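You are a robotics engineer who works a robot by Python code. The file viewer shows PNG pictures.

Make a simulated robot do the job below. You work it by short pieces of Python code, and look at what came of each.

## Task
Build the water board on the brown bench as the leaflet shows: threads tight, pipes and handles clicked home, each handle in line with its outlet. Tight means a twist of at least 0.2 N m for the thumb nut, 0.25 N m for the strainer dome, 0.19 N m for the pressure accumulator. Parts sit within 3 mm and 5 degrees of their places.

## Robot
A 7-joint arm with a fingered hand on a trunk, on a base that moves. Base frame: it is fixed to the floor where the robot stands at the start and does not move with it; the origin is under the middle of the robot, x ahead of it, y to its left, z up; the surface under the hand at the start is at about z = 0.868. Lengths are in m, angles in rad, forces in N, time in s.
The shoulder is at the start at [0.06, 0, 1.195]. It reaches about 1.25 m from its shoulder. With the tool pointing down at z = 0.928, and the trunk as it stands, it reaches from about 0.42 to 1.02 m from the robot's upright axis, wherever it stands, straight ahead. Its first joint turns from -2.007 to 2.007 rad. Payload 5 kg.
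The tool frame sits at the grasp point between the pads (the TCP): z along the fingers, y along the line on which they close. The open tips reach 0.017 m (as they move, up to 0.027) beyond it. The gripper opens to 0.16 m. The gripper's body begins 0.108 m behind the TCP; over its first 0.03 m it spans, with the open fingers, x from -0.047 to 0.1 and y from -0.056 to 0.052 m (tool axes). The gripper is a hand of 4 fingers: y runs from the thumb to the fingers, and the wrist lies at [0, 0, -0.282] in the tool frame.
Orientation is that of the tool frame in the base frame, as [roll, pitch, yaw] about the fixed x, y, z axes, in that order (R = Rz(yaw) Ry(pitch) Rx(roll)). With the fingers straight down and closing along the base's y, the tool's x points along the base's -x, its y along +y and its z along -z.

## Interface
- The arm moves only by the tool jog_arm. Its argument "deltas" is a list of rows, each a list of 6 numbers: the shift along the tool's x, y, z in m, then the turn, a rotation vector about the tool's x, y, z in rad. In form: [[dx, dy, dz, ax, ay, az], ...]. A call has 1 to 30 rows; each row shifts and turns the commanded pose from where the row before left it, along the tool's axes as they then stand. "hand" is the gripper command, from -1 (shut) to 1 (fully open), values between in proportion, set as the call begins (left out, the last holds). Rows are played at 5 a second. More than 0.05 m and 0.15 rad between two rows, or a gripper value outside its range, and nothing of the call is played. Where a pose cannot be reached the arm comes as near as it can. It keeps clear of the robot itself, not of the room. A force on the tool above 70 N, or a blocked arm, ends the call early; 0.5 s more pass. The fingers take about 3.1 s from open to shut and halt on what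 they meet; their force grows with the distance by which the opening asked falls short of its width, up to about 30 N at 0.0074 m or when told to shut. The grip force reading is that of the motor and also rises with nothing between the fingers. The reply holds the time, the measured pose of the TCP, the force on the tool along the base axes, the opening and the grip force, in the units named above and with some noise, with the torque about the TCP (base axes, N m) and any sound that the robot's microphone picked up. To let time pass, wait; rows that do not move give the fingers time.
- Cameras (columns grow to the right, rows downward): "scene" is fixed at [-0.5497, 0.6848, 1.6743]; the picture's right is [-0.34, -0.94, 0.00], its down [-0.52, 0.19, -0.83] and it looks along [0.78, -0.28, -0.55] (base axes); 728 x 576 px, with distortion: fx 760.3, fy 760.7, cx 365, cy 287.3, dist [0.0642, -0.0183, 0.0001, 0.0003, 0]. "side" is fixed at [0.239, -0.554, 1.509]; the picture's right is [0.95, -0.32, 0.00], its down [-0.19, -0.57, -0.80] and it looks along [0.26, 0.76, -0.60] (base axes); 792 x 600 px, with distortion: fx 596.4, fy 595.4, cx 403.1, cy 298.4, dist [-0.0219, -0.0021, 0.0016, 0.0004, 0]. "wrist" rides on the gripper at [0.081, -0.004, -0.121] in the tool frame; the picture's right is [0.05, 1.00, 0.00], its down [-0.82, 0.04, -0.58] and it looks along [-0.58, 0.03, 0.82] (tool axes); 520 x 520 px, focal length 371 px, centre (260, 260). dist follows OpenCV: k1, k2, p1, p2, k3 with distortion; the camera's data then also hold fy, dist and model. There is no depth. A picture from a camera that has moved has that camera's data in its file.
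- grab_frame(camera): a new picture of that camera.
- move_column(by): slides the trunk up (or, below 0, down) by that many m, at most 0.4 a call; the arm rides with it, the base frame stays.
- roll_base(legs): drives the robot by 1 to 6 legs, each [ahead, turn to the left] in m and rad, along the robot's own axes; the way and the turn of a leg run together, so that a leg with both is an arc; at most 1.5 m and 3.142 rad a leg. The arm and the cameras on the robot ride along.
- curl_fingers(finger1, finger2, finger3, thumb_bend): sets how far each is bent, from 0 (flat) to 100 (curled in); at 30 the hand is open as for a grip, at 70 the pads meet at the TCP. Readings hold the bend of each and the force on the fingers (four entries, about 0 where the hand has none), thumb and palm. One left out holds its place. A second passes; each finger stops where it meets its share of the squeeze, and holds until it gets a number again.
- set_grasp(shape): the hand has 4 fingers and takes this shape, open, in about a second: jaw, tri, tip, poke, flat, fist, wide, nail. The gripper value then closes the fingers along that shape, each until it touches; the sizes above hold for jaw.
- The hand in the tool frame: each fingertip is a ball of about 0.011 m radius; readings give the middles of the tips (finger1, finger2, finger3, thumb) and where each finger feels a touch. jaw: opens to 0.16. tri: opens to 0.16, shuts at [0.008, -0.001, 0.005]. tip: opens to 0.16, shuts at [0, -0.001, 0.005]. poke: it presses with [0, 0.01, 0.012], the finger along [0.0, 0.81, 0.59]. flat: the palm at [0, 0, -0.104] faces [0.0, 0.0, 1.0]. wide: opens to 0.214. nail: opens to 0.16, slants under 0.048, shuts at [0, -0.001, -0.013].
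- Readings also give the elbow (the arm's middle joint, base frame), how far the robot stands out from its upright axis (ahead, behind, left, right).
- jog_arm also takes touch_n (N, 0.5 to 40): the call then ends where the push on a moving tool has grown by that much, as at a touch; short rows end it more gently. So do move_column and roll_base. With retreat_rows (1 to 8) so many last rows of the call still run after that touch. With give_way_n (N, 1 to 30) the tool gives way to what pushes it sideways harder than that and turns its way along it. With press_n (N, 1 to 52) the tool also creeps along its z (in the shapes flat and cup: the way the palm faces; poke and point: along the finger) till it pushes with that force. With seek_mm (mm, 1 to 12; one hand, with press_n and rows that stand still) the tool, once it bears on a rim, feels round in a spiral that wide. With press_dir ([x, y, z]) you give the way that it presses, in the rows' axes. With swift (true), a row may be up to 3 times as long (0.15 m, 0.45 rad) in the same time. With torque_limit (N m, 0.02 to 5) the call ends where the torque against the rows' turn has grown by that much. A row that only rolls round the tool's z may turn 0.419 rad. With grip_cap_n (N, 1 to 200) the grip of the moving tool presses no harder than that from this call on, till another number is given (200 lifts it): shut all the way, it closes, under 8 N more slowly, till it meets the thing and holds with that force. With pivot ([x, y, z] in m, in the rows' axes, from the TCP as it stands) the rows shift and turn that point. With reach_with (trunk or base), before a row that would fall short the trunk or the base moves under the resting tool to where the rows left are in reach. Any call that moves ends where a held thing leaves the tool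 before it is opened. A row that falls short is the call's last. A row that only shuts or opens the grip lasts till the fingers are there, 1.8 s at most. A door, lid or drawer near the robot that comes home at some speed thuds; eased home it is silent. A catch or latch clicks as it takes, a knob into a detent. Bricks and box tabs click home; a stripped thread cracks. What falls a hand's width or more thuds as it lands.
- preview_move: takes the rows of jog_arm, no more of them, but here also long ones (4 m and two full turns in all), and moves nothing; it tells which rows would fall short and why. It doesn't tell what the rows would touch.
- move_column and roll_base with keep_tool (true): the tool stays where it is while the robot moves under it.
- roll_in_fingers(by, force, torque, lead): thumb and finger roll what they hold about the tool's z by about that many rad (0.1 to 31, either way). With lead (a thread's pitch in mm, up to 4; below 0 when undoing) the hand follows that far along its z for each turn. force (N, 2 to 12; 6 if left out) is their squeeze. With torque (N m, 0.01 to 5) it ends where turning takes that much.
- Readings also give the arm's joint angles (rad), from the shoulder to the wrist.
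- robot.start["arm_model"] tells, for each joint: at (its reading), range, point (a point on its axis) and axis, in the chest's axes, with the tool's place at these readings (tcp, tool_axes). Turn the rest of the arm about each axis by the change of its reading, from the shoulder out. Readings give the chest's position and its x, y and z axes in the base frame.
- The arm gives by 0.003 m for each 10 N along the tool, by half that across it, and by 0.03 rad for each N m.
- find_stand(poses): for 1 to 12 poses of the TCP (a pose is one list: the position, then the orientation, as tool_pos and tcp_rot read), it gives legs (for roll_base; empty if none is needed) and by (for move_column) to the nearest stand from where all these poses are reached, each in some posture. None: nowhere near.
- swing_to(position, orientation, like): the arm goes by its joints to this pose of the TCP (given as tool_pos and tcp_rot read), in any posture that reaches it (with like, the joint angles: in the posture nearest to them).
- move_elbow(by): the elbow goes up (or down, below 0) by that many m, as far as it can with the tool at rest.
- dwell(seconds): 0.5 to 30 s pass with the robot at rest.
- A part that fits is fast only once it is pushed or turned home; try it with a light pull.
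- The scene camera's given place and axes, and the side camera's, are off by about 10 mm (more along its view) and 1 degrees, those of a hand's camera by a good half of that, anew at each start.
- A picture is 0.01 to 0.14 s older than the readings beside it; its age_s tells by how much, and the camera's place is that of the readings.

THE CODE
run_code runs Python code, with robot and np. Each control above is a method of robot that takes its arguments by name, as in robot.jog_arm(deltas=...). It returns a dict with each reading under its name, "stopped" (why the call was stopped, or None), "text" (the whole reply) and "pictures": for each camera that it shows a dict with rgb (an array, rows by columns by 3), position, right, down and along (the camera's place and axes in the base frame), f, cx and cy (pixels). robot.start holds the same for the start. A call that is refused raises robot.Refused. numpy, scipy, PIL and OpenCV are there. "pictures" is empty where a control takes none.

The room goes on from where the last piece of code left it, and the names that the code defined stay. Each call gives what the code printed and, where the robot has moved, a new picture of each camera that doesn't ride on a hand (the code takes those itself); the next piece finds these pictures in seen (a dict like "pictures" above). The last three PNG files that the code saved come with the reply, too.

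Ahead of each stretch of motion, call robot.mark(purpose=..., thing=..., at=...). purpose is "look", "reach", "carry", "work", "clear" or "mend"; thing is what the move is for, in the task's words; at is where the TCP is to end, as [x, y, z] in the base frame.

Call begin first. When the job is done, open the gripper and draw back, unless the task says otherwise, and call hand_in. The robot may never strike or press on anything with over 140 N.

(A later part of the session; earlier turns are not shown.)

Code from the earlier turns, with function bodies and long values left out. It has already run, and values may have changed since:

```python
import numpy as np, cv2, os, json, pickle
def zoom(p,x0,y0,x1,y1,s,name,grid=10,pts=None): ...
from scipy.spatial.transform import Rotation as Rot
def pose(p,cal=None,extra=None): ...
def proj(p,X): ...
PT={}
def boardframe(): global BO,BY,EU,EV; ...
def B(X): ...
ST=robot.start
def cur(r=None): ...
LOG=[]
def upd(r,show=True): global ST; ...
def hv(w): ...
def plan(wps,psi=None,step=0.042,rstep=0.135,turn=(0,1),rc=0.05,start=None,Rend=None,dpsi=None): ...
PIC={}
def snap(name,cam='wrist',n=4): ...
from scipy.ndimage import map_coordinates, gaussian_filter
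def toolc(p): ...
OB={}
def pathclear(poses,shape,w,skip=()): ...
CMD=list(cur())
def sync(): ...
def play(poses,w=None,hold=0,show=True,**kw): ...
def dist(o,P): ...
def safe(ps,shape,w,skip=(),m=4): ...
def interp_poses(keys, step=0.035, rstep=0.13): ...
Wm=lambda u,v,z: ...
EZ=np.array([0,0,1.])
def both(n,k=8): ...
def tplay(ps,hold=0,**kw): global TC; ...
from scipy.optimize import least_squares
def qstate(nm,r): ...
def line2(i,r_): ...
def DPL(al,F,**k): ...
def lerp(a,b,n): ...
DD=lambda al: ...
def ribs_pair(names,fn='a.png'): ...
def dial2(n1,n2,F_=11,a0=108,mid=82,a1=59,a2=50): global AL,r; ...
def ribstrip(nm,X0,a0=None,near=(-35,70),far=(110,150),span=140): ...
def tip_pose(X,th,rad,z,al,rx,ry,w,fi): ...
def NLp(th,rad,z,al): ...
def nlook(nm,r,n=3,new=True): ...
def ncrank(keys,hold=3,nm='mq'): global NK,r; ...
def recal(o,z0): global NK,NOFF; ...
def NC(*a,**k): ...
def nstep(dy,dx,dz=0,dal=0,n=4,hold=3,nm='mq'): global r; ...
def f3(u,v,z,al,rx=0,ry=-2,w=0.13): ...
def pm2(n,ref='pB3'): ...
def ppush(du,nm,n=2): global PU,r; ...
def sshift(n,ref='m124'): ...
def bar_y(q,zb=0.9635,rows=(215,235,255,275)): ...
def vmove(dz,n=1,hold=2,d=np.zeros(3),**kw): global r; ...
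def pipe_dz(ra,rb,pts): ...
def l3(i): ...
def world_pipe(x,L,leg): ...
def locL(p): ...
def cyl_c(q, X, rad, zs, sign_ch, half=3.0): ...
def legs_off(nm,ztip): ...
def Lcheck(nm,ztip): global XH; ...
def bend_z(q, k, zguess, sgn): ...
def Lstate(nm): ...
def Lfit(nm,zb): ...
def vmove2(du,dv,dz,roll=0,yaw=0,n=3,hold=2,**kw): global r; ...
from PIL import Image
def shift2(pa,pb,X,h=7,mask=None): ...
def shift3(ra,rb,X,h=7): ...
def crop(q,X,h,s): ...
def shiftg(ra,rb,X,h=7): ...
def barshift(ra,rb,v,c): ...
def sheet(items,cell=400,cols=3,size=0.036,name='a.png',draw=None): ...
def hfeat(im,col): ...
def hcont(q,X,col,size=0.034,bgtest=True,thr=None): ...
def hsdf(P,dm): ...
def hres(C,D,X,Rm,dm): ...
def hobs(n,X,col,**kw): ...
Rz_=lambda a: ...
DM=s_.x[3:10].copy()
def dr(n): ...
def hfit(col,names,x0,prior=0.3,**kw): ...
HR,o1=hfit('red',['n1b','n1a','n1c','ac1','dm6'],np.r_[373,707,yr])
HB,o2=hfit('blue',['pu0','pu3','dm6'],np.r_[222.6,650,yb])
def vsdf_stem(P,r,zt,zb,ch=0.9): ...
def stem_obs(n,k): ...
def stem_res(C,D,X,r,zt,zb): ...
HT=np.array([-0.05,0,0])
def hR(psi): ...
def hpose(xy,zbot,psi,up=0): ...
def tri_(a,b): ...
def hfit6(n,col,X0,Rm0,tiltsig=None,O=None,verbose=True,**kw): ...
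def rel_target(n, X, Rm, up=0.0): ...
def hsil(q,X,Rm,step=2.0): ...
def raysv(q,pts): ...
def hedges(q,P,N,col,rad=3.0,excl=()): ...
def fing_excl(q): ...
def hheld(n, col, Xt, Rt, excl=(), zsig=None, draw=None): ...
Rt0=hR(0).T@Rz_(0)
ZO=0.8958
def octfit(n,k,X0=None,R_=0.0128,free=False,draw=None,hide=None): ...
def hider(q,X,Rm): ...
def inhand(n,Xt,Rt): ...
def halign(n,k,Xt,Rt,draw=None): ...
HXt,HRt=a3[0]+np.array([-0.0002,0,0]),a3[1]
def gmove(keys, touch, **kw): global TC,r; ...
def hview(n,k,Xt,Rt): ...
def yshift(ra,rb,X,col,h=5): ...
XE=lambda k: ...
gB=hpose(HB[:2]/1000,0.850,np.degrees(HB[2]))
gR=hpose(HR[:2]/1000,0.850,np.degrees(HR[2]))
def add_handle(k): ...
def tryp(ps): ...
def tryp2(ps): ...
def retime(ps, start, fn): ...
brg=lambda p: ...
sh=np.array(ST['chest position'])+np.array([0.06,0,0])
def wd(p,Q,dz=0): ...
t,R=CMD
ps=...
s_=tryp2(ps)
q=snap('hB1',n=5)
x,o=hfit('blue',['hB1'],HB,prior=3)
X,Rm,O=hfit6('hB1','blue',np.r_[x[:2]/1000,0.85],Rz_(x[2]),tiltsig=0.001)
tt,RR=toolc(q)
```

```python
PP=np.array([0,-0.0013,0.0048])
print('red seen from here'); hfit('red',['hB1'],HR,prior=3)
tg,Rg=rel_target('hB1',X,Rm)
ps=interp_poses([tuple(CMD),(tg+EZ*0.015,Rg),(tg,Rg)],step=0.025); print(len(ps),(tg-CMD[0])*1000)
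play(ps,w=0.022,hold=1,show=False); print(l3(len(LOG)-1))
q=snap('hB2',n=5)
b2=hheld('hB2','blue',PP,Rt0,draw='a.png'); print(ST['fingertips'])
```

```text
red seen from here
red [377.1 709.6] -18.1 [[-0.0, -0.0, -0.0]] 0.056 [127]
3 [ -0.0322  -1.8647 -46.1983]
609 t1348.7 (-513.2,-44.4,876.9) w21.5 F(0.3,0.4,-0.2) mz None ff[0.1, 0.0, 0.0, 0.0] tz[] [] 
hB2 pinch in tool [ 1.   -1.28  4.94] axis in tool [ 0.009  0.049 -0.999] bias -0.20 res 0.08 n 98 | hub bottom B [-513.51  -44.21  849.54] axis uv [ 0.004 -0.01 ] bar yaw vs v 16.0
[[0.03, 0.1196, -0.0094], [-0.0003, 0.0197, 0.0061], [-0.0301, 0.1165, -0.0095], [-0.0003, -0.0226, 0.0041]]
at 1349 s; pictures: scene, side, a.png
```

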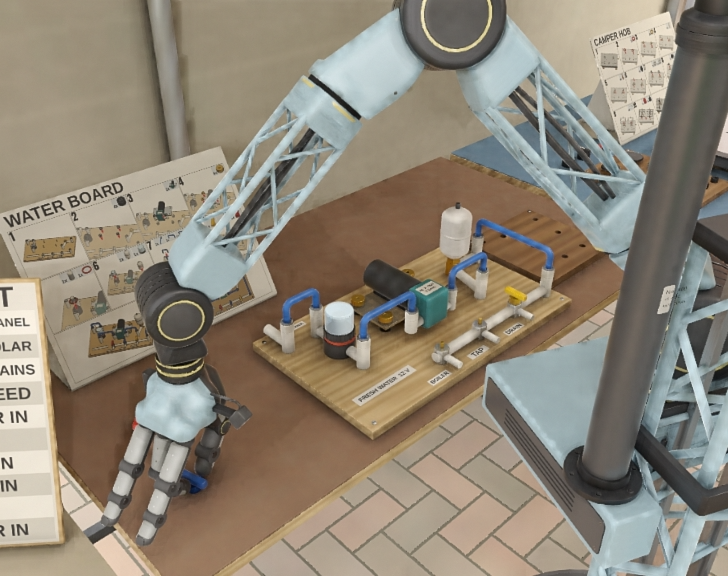

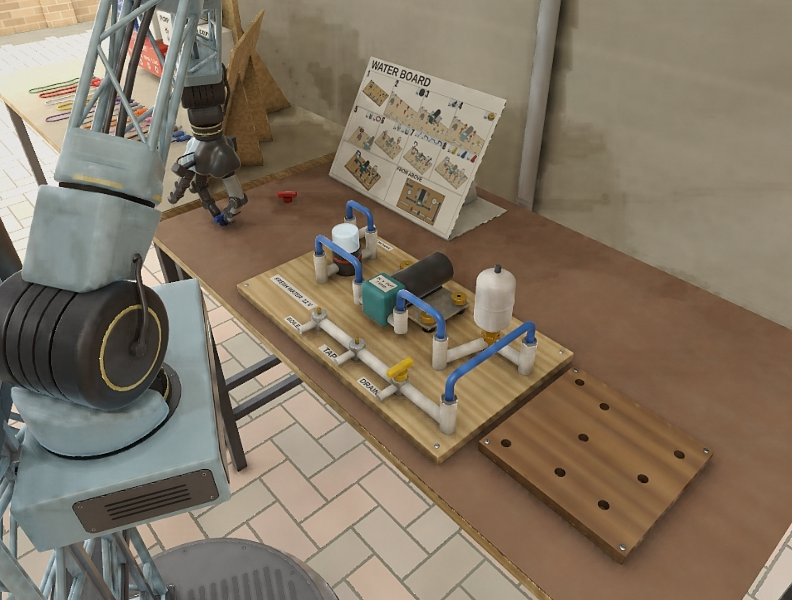

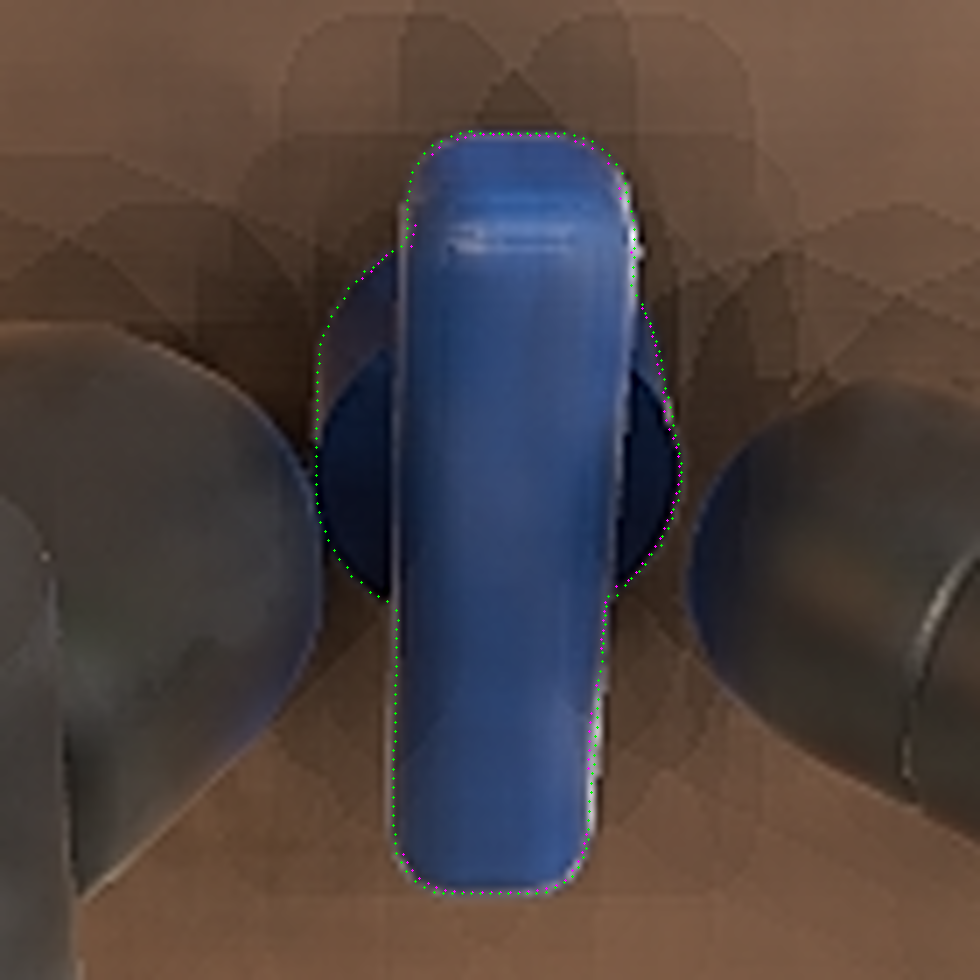

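```python
ps=[(CMD[0]+CMD[1]@np.array([0.0006,0,0]),CMD[1])]
play(ps,w=0.0,hold=5,show=False,grip_cap_n=10); print(l3(len(LOG)-1))
print((np.array(ST['fingertips'])*1000).round(1).tolist(),ST['touch'],ST['finger forces'])
q=snap('hB3',n=6)
b3=hheld('hB3','blue',b2[0],b2[1],draw='a.png')
```

```text
610 t1350.8 (-513.2,-44.5,877.2) w7.2 F(-0.8,0.4,1.0) mz 0.52 ff[0.0, 9.5, 0.0, 0.0] tz[None, 8, None, 6] [] 
[[30.2, 100.5, 2.9], [0.3, 13.9, 5.6], [-30.5, 102.8, 1.5], [-0.3, -16.4, 4.2]] [None, [0.0001, 0.0079, 0.0079], None, [0.0002, -0.0073, 0.0062]] [0.0, 9.5, 0.0, 0.0, 9.0, 0.1]
hB3 pinch in tool [-0.57 -0.34  8.31] axis in tool [ 0.077  0.165 -0.983] bias -0.14 res 0.08 n 47 | hub bottom B [-513.05  -41.05  846.75] axis uv [-0.089 -0.108] bar yaw vs v 15.1
at 1351 s; pictures: scene, side, a.png
```

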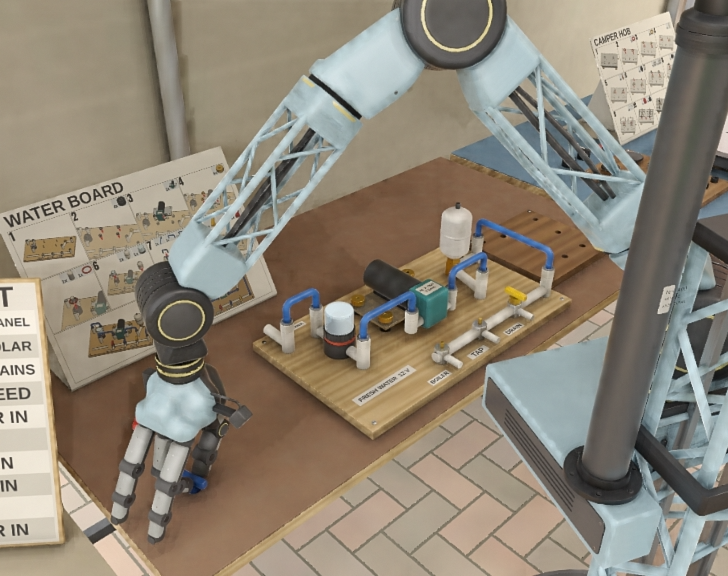

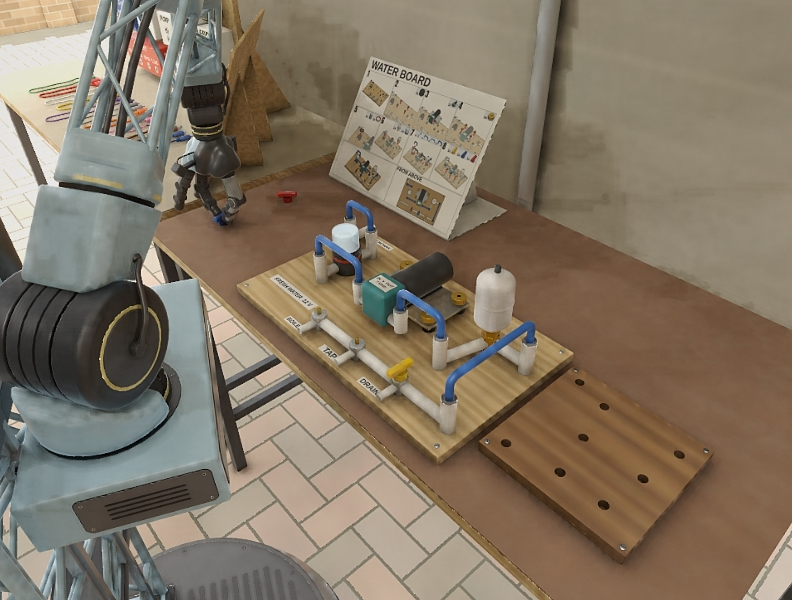

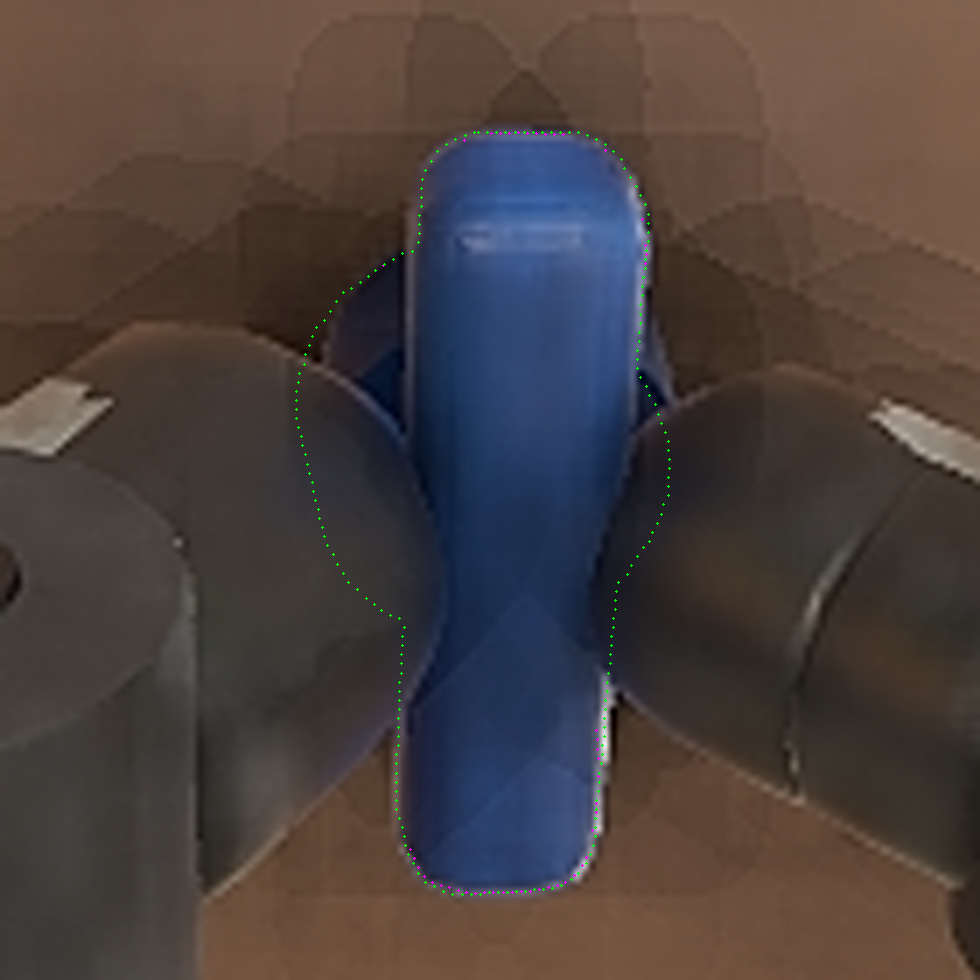

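```python
def hheld2(n,col,Xt,Rt,excl=(),zsig=0.4,tsig=0.008,draw=None):
    q=PIC[n]; t,R=toolc(q); Rm=R@Rt; Xp=t+R@Xt; C=pose(q)[0]; x=np.zeros(7); x[6]=-0.15
    for it,rad in enumerate((4,2.5,2)):
        R2=Rm@Rot.from_rotvec(x[3:6]).as_matrix(); X=Xp+x[:3]/1000-R2[:,2]*0.0212
        P,N=hsil(q,X,R2,1.5); O=hedges(q,P,N,col,rad,list(excl)+fing_excl(q)); D=raysv(q,O)
        def f(x):
            R2=Rm@Rot.from_rotvec(x[3:6]).as_matrix(); e=(hres(C,D,Xp+x[:3]/1000-R2[:,2]*0.0212,R2,DM)-x[6])/0.12
            return np.r_[np.sign(e)*np.sqrt(2*1.5**2*(np.sqrt(1+(e/1.5)**2)-1)),(x[6]+0.15)/0.15*3,(R[:,2]@x[:3])/zsig*3,x[3:5]/tsig*3]
        s_=least_squares(f,x,x_scale=[1,1,1,.05,.05,.05,0.1],jac='3-point'); x=s_.x
    Rm=Rm@Rot.from_rotvec(x[3:6]).as_matrix(); X=Xp+x[:3]/1000-Rm[:,2]*0.0212
    Xt=R.T@(X+Rm[:,2]*0.0212-t); Rt=R.T@Rm
    print(n,'pinch in tool',(Xt*1000).round(2),'axis in tool',Rt[:,2].round(3),'bias %.2f res %.2f n %d'%(x[6],np.median(np.abs(s_.fun))*0.12,len(O)),'| hub bottom B',B(X).round(2),'axis uv',np.round([Rm[:,2]@EU,Rm[:,2]@EV],3),'bar yaw vs v %.1f'%((np.degrees(np.arctan2(Rm[:,0]@-EU,Rm[:,0]@EV))+90)%180-90))
    if draw:
        P,N=hsil(q,X,Rm,3); zoom(q,205,165,315,310,7,draw,grid=10,pts=P)
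    return Xt,Rt,X,Rm
b3=hheld2('hB3','blue',b2[0],b2[1],draw='a.png')
OB.pop('blue',None)
hv2=hpose(PT['v2'],0.906+0.030,23.3)
t,R=CMD
ps=plan([t+EZ*0.055,Wm(-300,-107,0.975),np.r_[hv2[0][:2],0.975]-EU*0.03,hv2[0]],psi=23.3,Rend=HT,turn=(0.1,0.6),start=tuple(CMD),step=0.045,rc=0.045)
safe(ps,'tip',0.011,skip=('board',),m=12)
hc=min((min(float(dist(o,B(p-EZ*0.016)[None])[0]) for n,o in OB.items())-24,i) for i,(p,Q) in enumerate(ps[1:])); s_=tryp2(ps+[hpose(PT['v2'],0.889,23.3)]); print('handle clearance',hc,len(ps),s_)
assert hc[0]>8 and s_.startswith('every') and abs(b3[0][2]-0.005)<0.002
robot.mark(purpose='carry',thing='blue handle',at=[round(float(a),4) for a in hpose(PT['v2'],0.896,23.3)[0]])
play(ps,hold=1,show=False); print(l3(len(LOG)-1))
q=snap('hB4',n=6); both('hB4',8)
b4=hheld2('hB4','blue',b3[0],b3[1],draw='b.png',zsig=0.8,tsig=0.02)
du,dv,gap,yaw=halign('hB4','v2',b4[0],b4[1],draw='c.png'); print(ST['touch'])
```

```text
hB3 pinch in tool [ 1.15 -0.72  4.92] axis in tool [ 0.009  0.05  -0.999] bias -0.19 res 0.08 n 48 | hub bottom B [-514.    -44.62  849.91] axis uv [ 0.003 -0.011] bar yaw vs v 15.5
clearance (30.8, 'pipeA')
handle clearance (15.05897416994776, 13) 15 every row is in reach
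611 t1354.4 (39.0,-103.5,962.4) w7.2 F(-0.1,0.0,-0.4) mz None ff[0.0, 9.5, 0.1, 0.0] tz[None, 7, None, 6] [] 
hB4 pinch in tool [ 0.65 -0.64  5.24] axis in tool [ 0.017  0.075 -0.997] bias -0.26 res 0.09 n 67 | hub bottom B [  38.72 -103.54  936.38] axis uv [-0.021 -0.018] bar yaw vs v -0.3
hB4 v2 octagon [  40.35 -106.17  895.8 ] R 12.45 [(0, -0.07), (1, -0.16), (4, -0.43), (5, -0.29), (6, 0.17), (7, -0.36)]
hub bottom [  38.72 -103.54  936.38] to go du 1.63 dv -2.63 gap to stem 30.4 axis uv [-0.021 -0.018] yaw -0.3
[None, [0.0, 0.0062, 0.0068], None, [-0.0003, -0.0065, 0.0056]]
at 1354 s; pictures: scene, side, a.png, b.png, c.png
```

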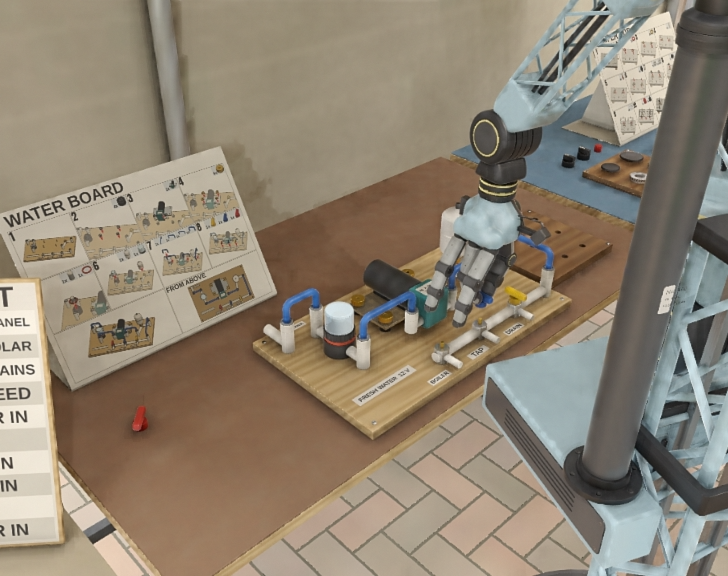

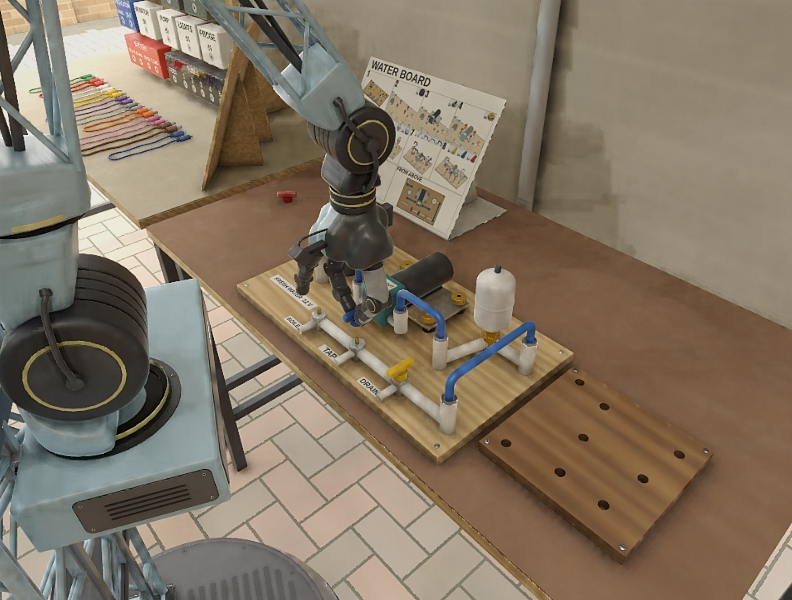

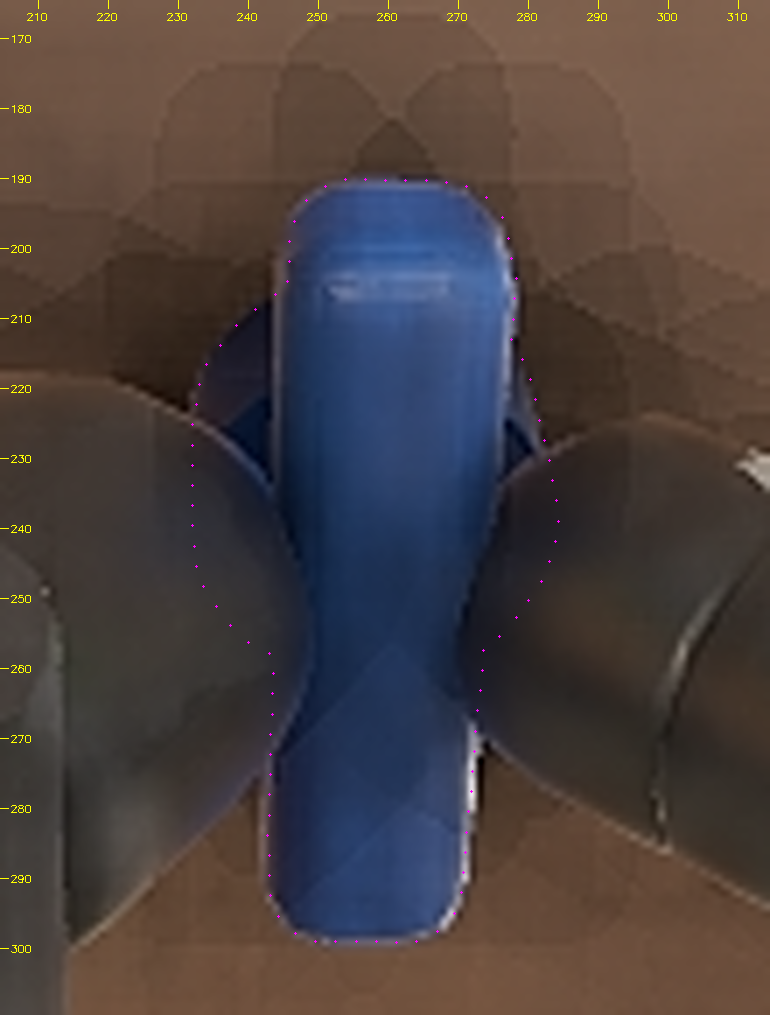

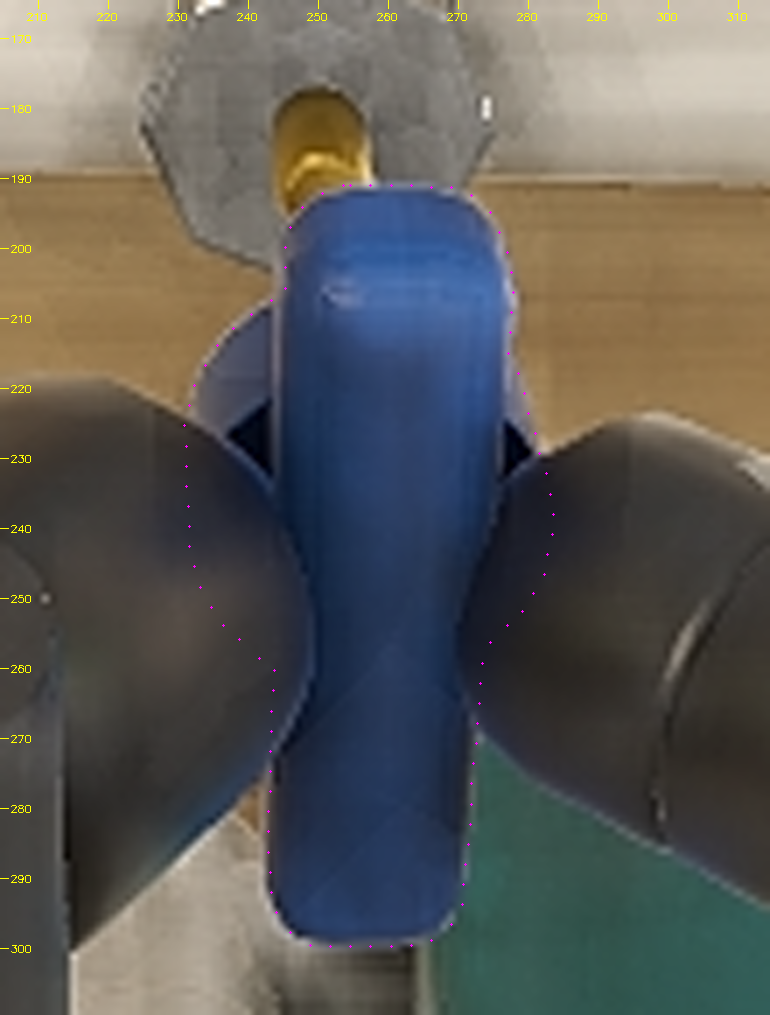

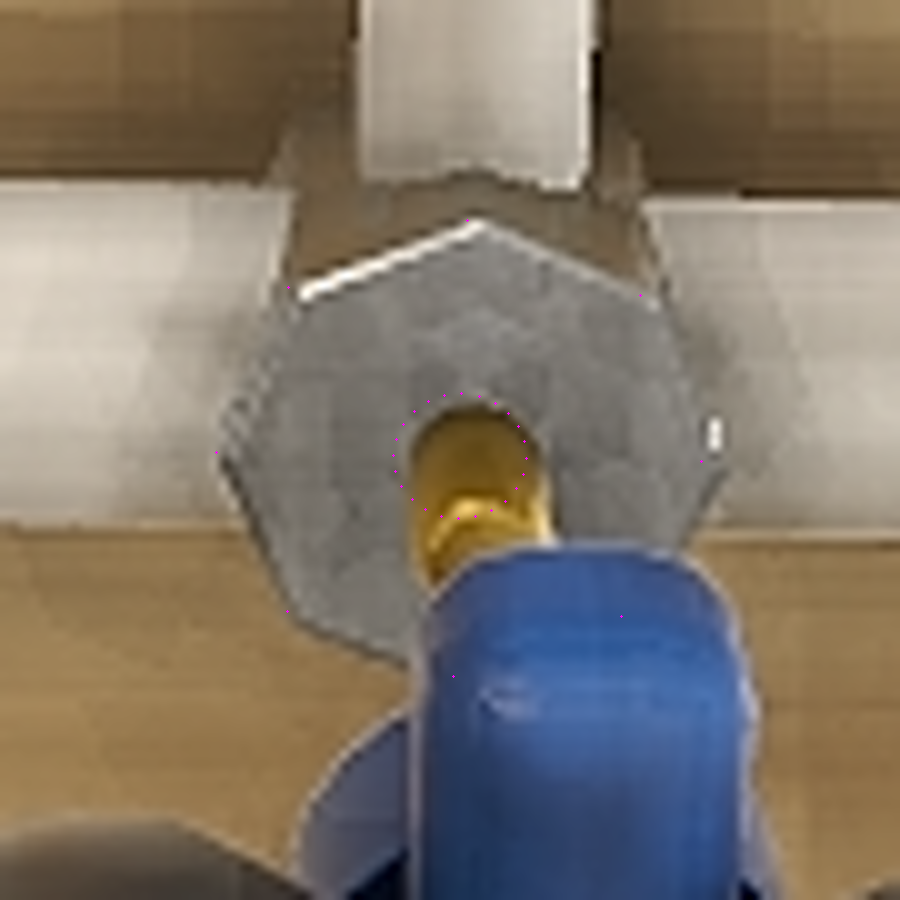

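```python
def tubepos(n,k,z=0.882):
    q=PIC[n]; C=pose(q)[0]; im=gaussian_filter(q['rgb'].astype(np.float32),(0.5,0.5,0)); f=im[...,2]*1.0-0.55*im[...,0]; X0=np.r_[PT[k][:2],z]; out=[]
    for ax,lat,ss,r_ in ((EV,EU,np.arange(-0.036,-0.023,0.001),0.006),(EU,EV,np.r_[np.arange(-0.04,-0.021,0.002),np.arange(0.022,0.041,0.002)],0.009)):
        cs=[];ws=[]
        for s in ss:
            P0=X0+ax*s; d=C-P0; d-=ax*(d@ax); d/=np.linalg.norm(d); e=np.cross(ax,d); e*=np.sign(e@lat); ts=np.arange(-r_-0.005,r_+0.005,0.00005); uv=proj(q,P0+ts[:,None]*e)
            pr_=map_coordinates(f,[uv[:,1],uv[:,0]],order=3); g=np.gradient(gaussian_filter(pr_,3)); ed=[]
            for sg in (-1,1):
                gg=np.where(np.abs(ts-sg*r_)<0.0035,-sg*g,0); j=gg.argmax(); w=np.clip(gg-0.5*gg[j],0,None)*(np.abs(ts-ts[j])<0.0008); ed.append((ts*w).sum()/w.sum())
            Pm=P0+e*np.mean(ed); Pz=C+(Pm-C)*(z-C[2])/(Pm[2]-C[2]); cs.append((Pz-BO)@lat*1000); ws.append((ed[1]-ed[0])*1000)
        out.append((np.median(cs),np.median(ws),np.std(cs)))
    return out
def stempos(n,k):
    q=PIC[n]; C=pose(q)[0]; X=np.r_[PT[k][:2],ZO]; f=gaussian_filter(hfeat(q['rgb'],'yel'),0.4); E=[]
    for it in range(3):
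        E=[]
        for a in np.radians(np.arange(185,356,10)):
            d=np.cos(a)*EU+np.sin(a)*EV; ts=np.arange(0.0012,0.0056,0.00005); uv=proj(q,X+ts[:,None]*d); pr_=map_coordinates(f,[uv[:,1],uv[:,0]],order=1)
            if pr_[:10].mean()<0.18 or pr_[-8:].mean()>0.1: continue
            m=(pr_[:10].mean()+pr_[-8:].mean())/2; E.append(X+d*ts[np.argmax(pr_<m)])
        E=np.array(E); s=least_squares(lambda x:np.linalg.norm(E-X-(x[0]*EU+x[1]*EV)/1000,axis=1)*1000-3.4,[0,0],loss='soft_l1',f_scale=0.15); X=X+(s.x[0]*EU+s.x[1]*EV)/1000
    return B(X)[:2].round(2),len(E)
for n,k in [('hY4','v3'),('hY5','v3'),('hY6','v3'),('hY7','v3'),('hY11','v3'),('hB4','v2')]:
    print(n,np.round(tubepos(n,k),2).tolist(), stempos(n,k) if n in('hY4','hB4') else '', B(inhand(n,HXt,HRt)[0]).round(2) if n[1]=='Y' else '')
y11=hheld2('hY11','yel',HXt,HRt,zsig=2,tsig=0.01)
```

```text
hY4 [[139.22, 12.12, 0.04], [-107.82, 17.9, 0.1]] (array([ 139.19, -107.52]), 18) [ 137.71 -110.32  935.85]
hY5 [[139.93, 12.07, 0.03], [-107.39, 18.02, 0.09]]  [ 141.31 -105.84  911.09]
hY6 [[139.87, 12.11, 0.03], [-106.93, 18.21, 0.09]]  [ 140.74 -106.15  909.  ]
hY7 [[139.65, 11.87, 0.03], [-108.19, 17.83, 0.95]]  [ 139.23 -107.45  893.97]
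code660:9: RuntimeWarning: invalid value encountered in scalar divide
  gg=np.where(np.abs(ts-sg*r_)<0.0035,-sg*g,0); j=gg.argmax(); w=np.clip(gg-0.5*gg[j],0,None)*(np.abs(ts-ts[j])<0.0008); ed.append((ts*w).sum()/w.sum())
hY11 [[139.85, 12.11, 0.03], [nan, nan, nan]]  [ 139.76 -107.6   897.19]
hB4 [[39.49, 12.16, 0.03], [-105.63, 18.05, 0.06]] (array([  39.56, -105.31]), 18) 
hY11 pinch in tool [-0.61 -1.85  5.64] axis in tool [-0.01   0.045 -0.999] bias -0.28 res 0.09 n 136 | hub bottom B [ 139.9  -107.44  896.28] axis uv [0.006 0.005] bar yaw vs v 0.2
at 1354 s; pictures: none, as the robot has not moved
```

```python
def halign2(n,k,Xt,Rt):
    Xh,Rh=inhand(n,Xt,Rt); tp=tubepos(n,k); Xo=np.array([tp[0][0],tp[1][0]+0.3]); d=Xo-B(Xh)[:2]; yaw=(np.degrees(np.arctan2(Rh[:,0]@-EU,Rh[:,0]@EV))+90)%180-90
    print('valve',Xo.round(2),np.round([tp[0][1],tp[1][1],tp[1][2]],2),'hub bottom',B(Xh).round(2),'to go du %.2f dv %.2f'%(d[0],d[1]),'gap %.1f'%(Xh[2]*1000-906),'axis uv',np.round([Rh[:,2]@EU,Rh[:,2]@EV],3),'yaw %.1f'%yaw)
    return d[0],d[1],Xh[2]*1000-906,yaw
b4=hheld2('hB4','blue',b3[0]+np.array([-0.0003,0,0.0002]),b3[1],zsig=0.5,tsig=0.004)
BXt,BRt=b4[0],b4[1]
du,dv,gap,yaw=halign2('hB4','v2',BXt,BRt)
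TC=[CMD[0].copy(),CMD[1].copy()]; t0,R0__=TC; Rn=Rz_(-np.radians(yaw))@R0__
k_=0.8
ps=interp_poses([(t0,R0__),(t0+(EU*du*k_+EV*dv*k_-EZ*(gap-3)*0.6)/1000,Rn),(t0+(EU*du*k_+EV*dv*k_-EZ*(gap-3))/1000,Rn)],step=0.012)
print(len(ps),pathclear(ps,'tip',0.011))
r=tplay(ps,1,show=False); print(l3(len(LOG)-1))
q=snap('hB5',n=6); both('hB5',8)
du,dv,gap,yaw=halign2('hB5','v2',BXt,BRt); hview('hB5','v2',BXt,BRt)
```

```text
hB4 pinch in tool [ 0.68 -0.68  5.13] axis in tool [ 0.009  0.05  -0.999] bias -0.22 res 0.09 n 64 | hub bottom B [  38.23 -103.73  936.48] axis uv [ 0.004 -0.01 ] bar yaw vs v -0.1
valve [  39.49 -105.33] [12.16 18.05  0.06] hub bottom [  38.23 -103.73  936.48] to go du 1.26 dv -1.60 gap 30.5 axis uv [ 0.004 -0.01 ] yaw -0.1
4 (13.1, 'v2s')
612 t1355.6 (38.2,-105.5,934.8) w7.2 F(-0.3,0.9,0.0) mz None ff[0.0, 9.5, 0.0, 0.0] tz[None, 8, None, 5] [] 
valve [  40.4  -107.12] [12.13 17.99  0.13] hub bottom [  38.83 -106.38  907.78] to go du 1.56 dv -0.73 gap 1.8 axis uv [-0.    -0.008] yaw -0.2
hub bottom if unslipped [  38.83 -106.38  907.78]
at 1356 s; pictures: scene, side, a.png, b.png
```

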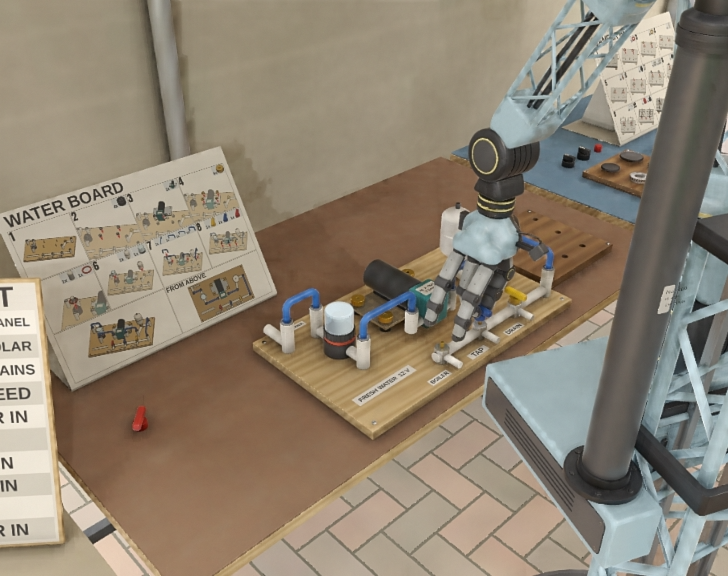

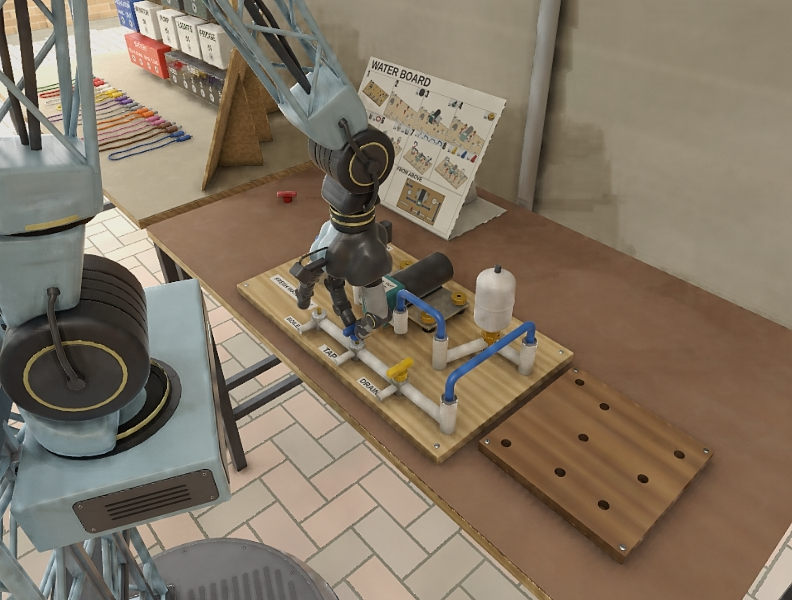

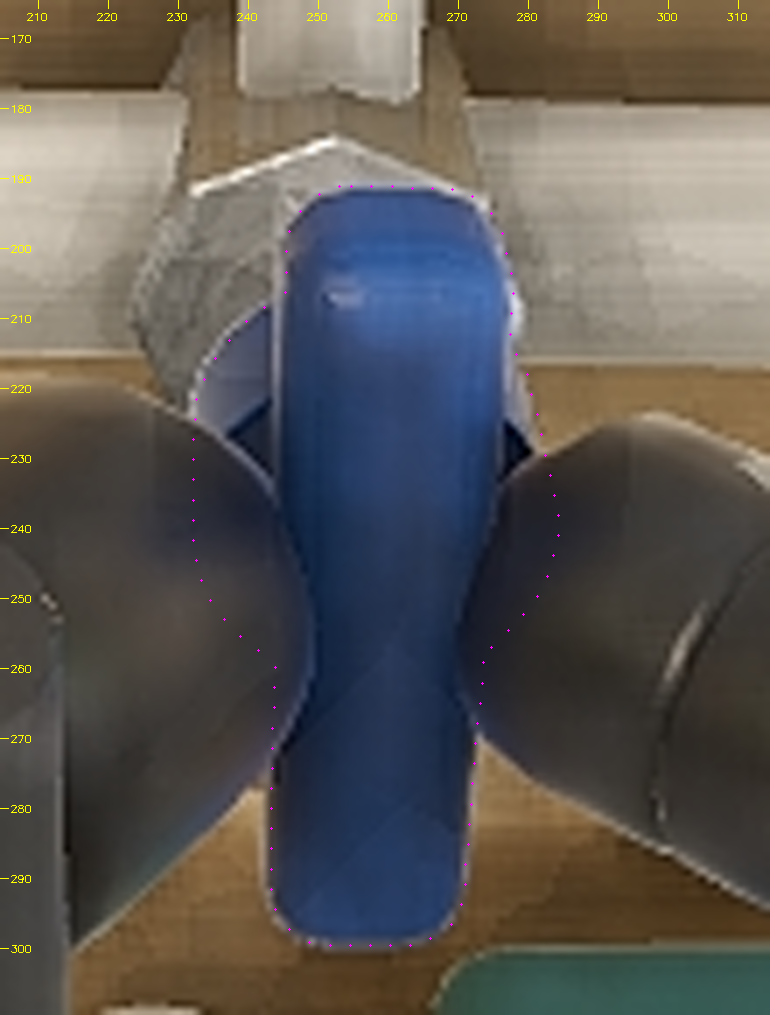

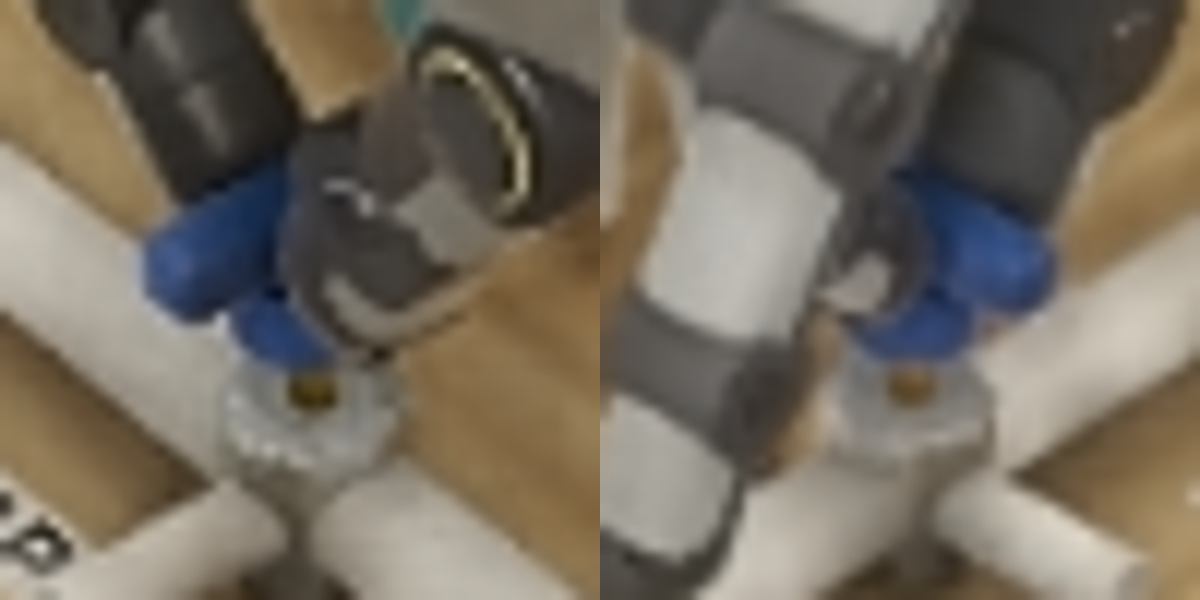

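```python
robot.mark(purpose='work',thing='blue handle',at=[round(float(a),4) for a in hpose(PT['v2'],0.896,23.3)[0]])
gmove([(1.6,-0.8,0),(0,0,-0.8)]+[(0,0,-1.5)]*3+[(0,0,-2.0)]*4,3.0)
q=snap('hB6',n=6); both('hB6',8)
hview('hB6','v2',BXt,BRt)
du,dv,gap,yaw=halign2('hB6','v2',BXt,BRt)
```

```text
613 t1357.7 (40.8,-108.1,922.4) w6.7 F(0.2,-0.6,1.8) mz None ff[0.0, 9.5, 0.0, 0.0] tz[None, 12, None, 5] ['heard: snap']  [0.04, 0.06, 0.01] None
hub bottom if unslipped [  40.42 -107.44  896.2 ]
valve [  40.   -106.19] [12.09 17.93  0.83] hub bottom [  40.42 -107.44  896.2 ] to go du -0.42 dv 1.25 gap -9.8 axis uv [ 0.    -0.009] yaw -0.1
at 1358 s; pictures: scene, side, a.png, b.png
```

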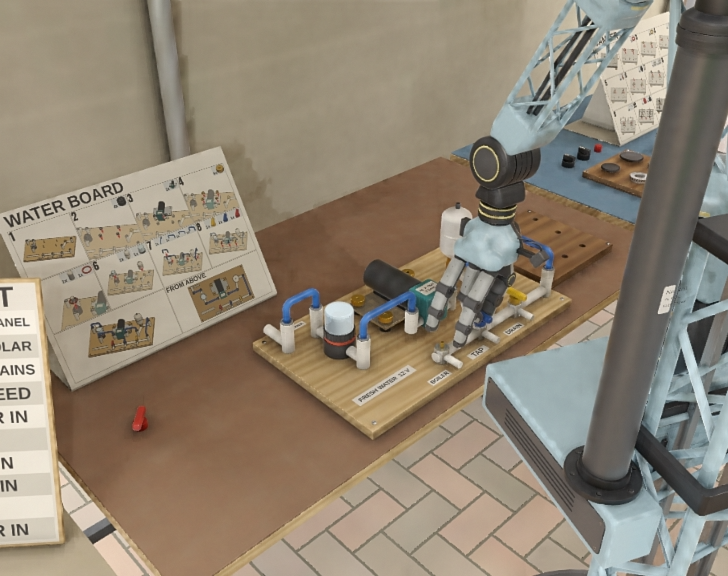

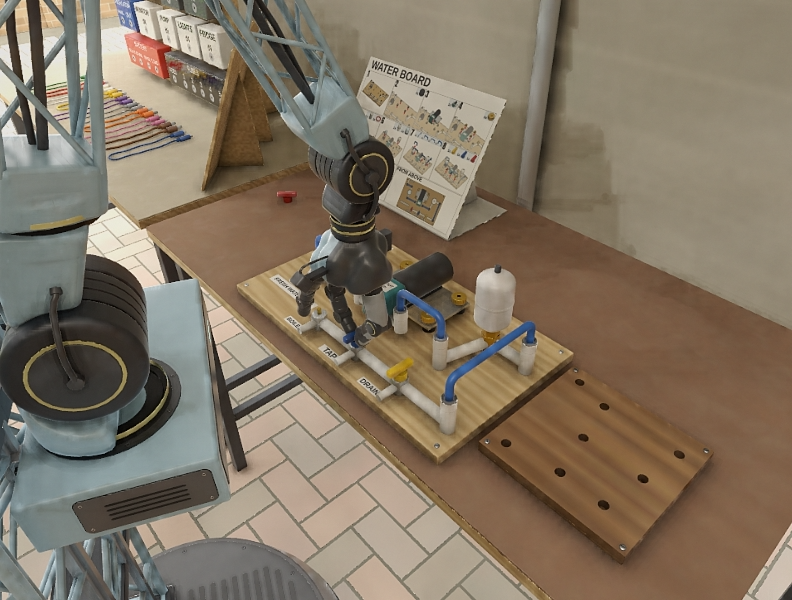

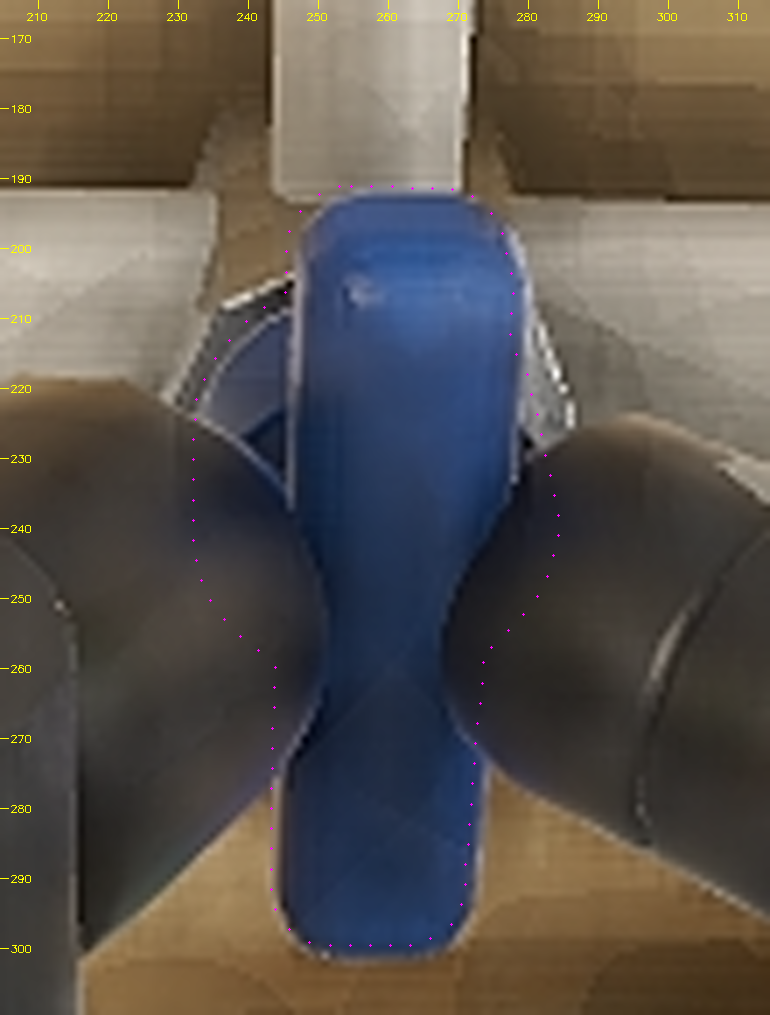

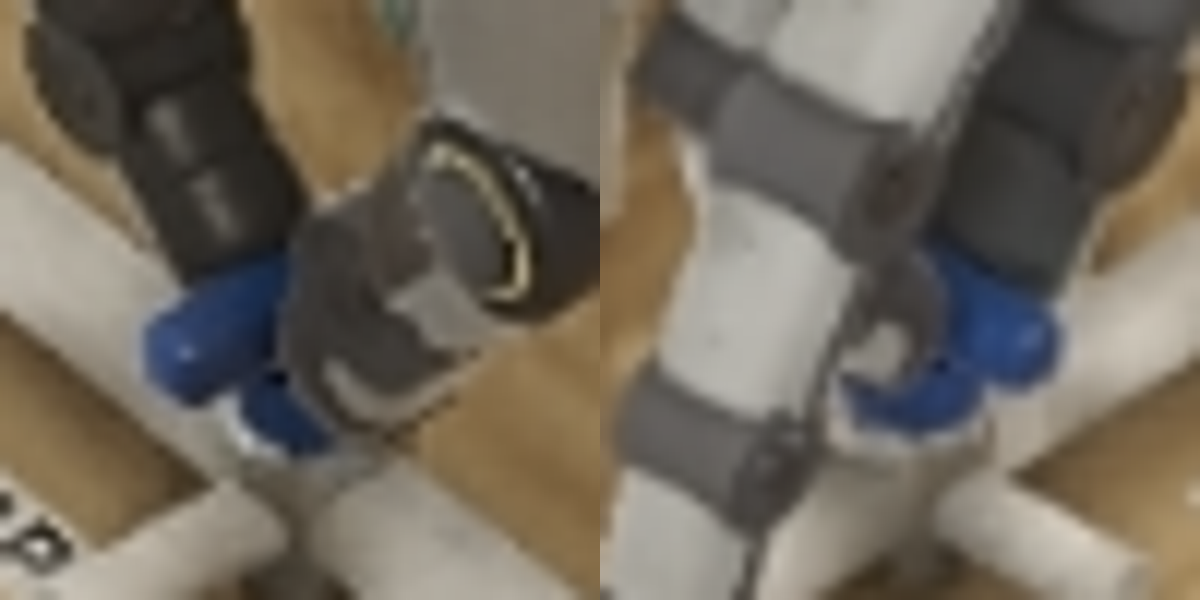

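```python
print(ST['joint angles'])
vmove2(-0.4,0.3,-3.8,n=2,hold=2,grip_cap_n=13)
both('hB7',8); print(yshift('hB6','hB7',XE('v2'),'blue'),ST['joint angles'][3])
Fz=ST['mean force'][2]
if Fz>7:
    vmove2(0,0,(Fz+3.5)/2.4,n=2,hold=3)
    both('hB8',8); print(yshift('hB6','hB8',XE('v2'),'blue'))
```

```text
[-0.035, 0.119, 0.288, 2.553, 0.037, 0.478, -1.689]
614 t1358.6 (40.6,-107.7,922.5) w7.1 F(0.2,-0.5,10.5) mz 10.57 ff[0.1, 16.4, 0.1, 0.0] tz[None, 16, None, 6] []  [0.18, 0.07, 0.04]
(array([ 0.4 ,  1.08, -0.77]), 0.3) 2.553
615 t1359.7 (39.7,-106.9,922.7) w6.3 F(1.5,-0.4,-4.5) mz -4.63 ff[0.0, 10.2, 0.0, 0.0] tz[None, 16, None, 5] []  [0.08, 0.04, 0.02]
(array([ 0.27,  0.9 , -0.62]), 0.24)
at 1360 s; pictures: scene, side
```

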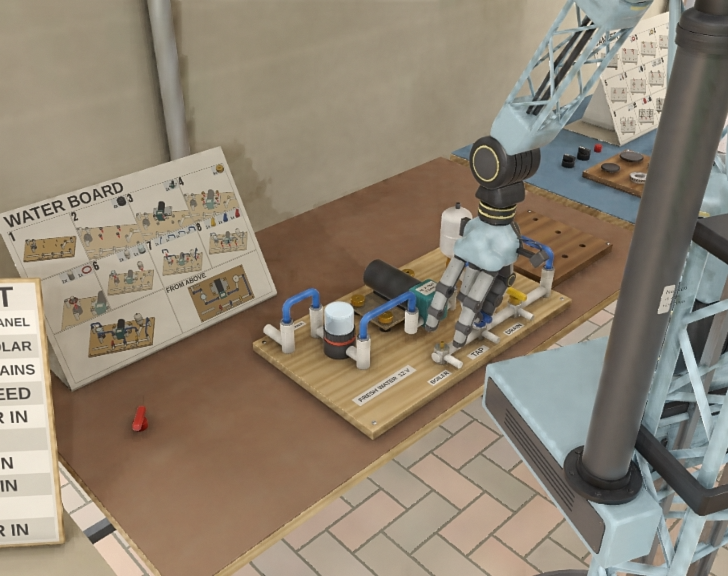

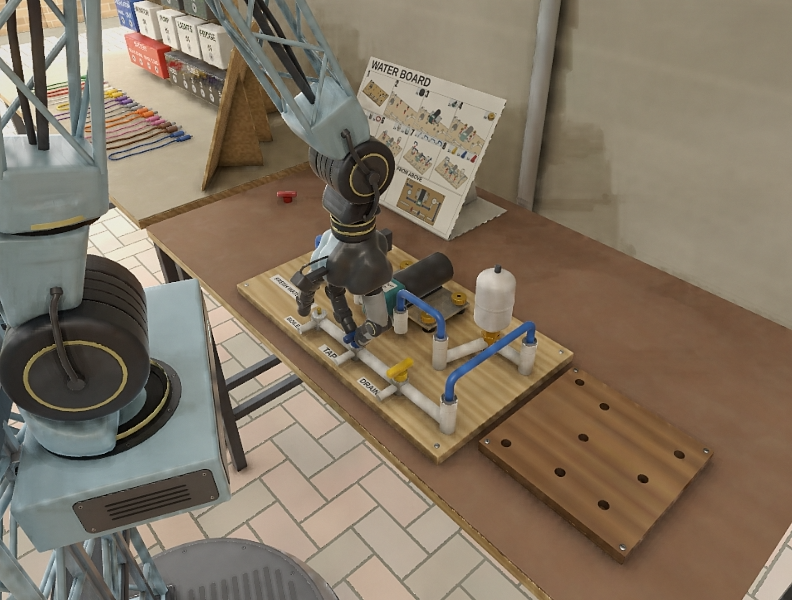

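```python
robot.mark(purpose='clear',thing='blue handle',at=[round(float(a),4) for a in cur()[0]+EZ*0.055])
vmove2(0.3,0,-1.2,n=1,hold=4,hand=hv(0.03))
q=snap('hB9',n=6); both('hB9',8); print(yshift('hB8','hB9',XE('v2'),'blue'))
Image.fromarray(q['rgb'][130:390,130:390]).resize((1040,1040),Image.LANCZOS).save('a.png')
b9=hheld2('hB9','blue',BXt,BRt,zsig=2,tsig=0.05); print(np.round(tubepos('hB9','v2'),2))
add_handle('v2'); sync(); t,R=CMD
ps=plan([t+EZ*0.06,Wm(-290,-100,0.99),Wm(-440,30,0.985),gR[0]+EZ*0.08,gR[0]+EZ*0.045],psi=np.degrees(HR[2]),Rend=HT,turn=(0.45,0.92),start=tuple(CMD),step=0.045,rc=0.05)
print(len(ps),pathclear(ps,'tip',0.03),pathclear(ps,'tip',0.03,skip=('hv2','hubv2')),tryp2(ps+[gR]))
```

```text
616 t1361.2 (40.8,-107.4,923.8) w30.4 F(0.4,-0.3,0.0) mz -0.21 ff[0.0, 0.1, 0.0, 0.0] tz[] []  [0.02, 0.01, -0.02]
(array([ 1.05,  0.1 , -0.18]), 0.35)
hB9 pinch in tool [-0.23 -0.52  6.65] axis in tool [ 0.026  0.064 -0.998] bias -0.27 res 0.10 n 158 | hub bottom B [  40.96 -107.06  895.19] axis uv [-0.013 -0.025] bar yaw vs v -0.8
[[40.81 12.04  0.04]
 [  nan   nan   nan]]
17 (9.7, 'hv2') (17.2, 'v2s') every row is in reach
at 1361 s; pictures: scene, side, a.png
```

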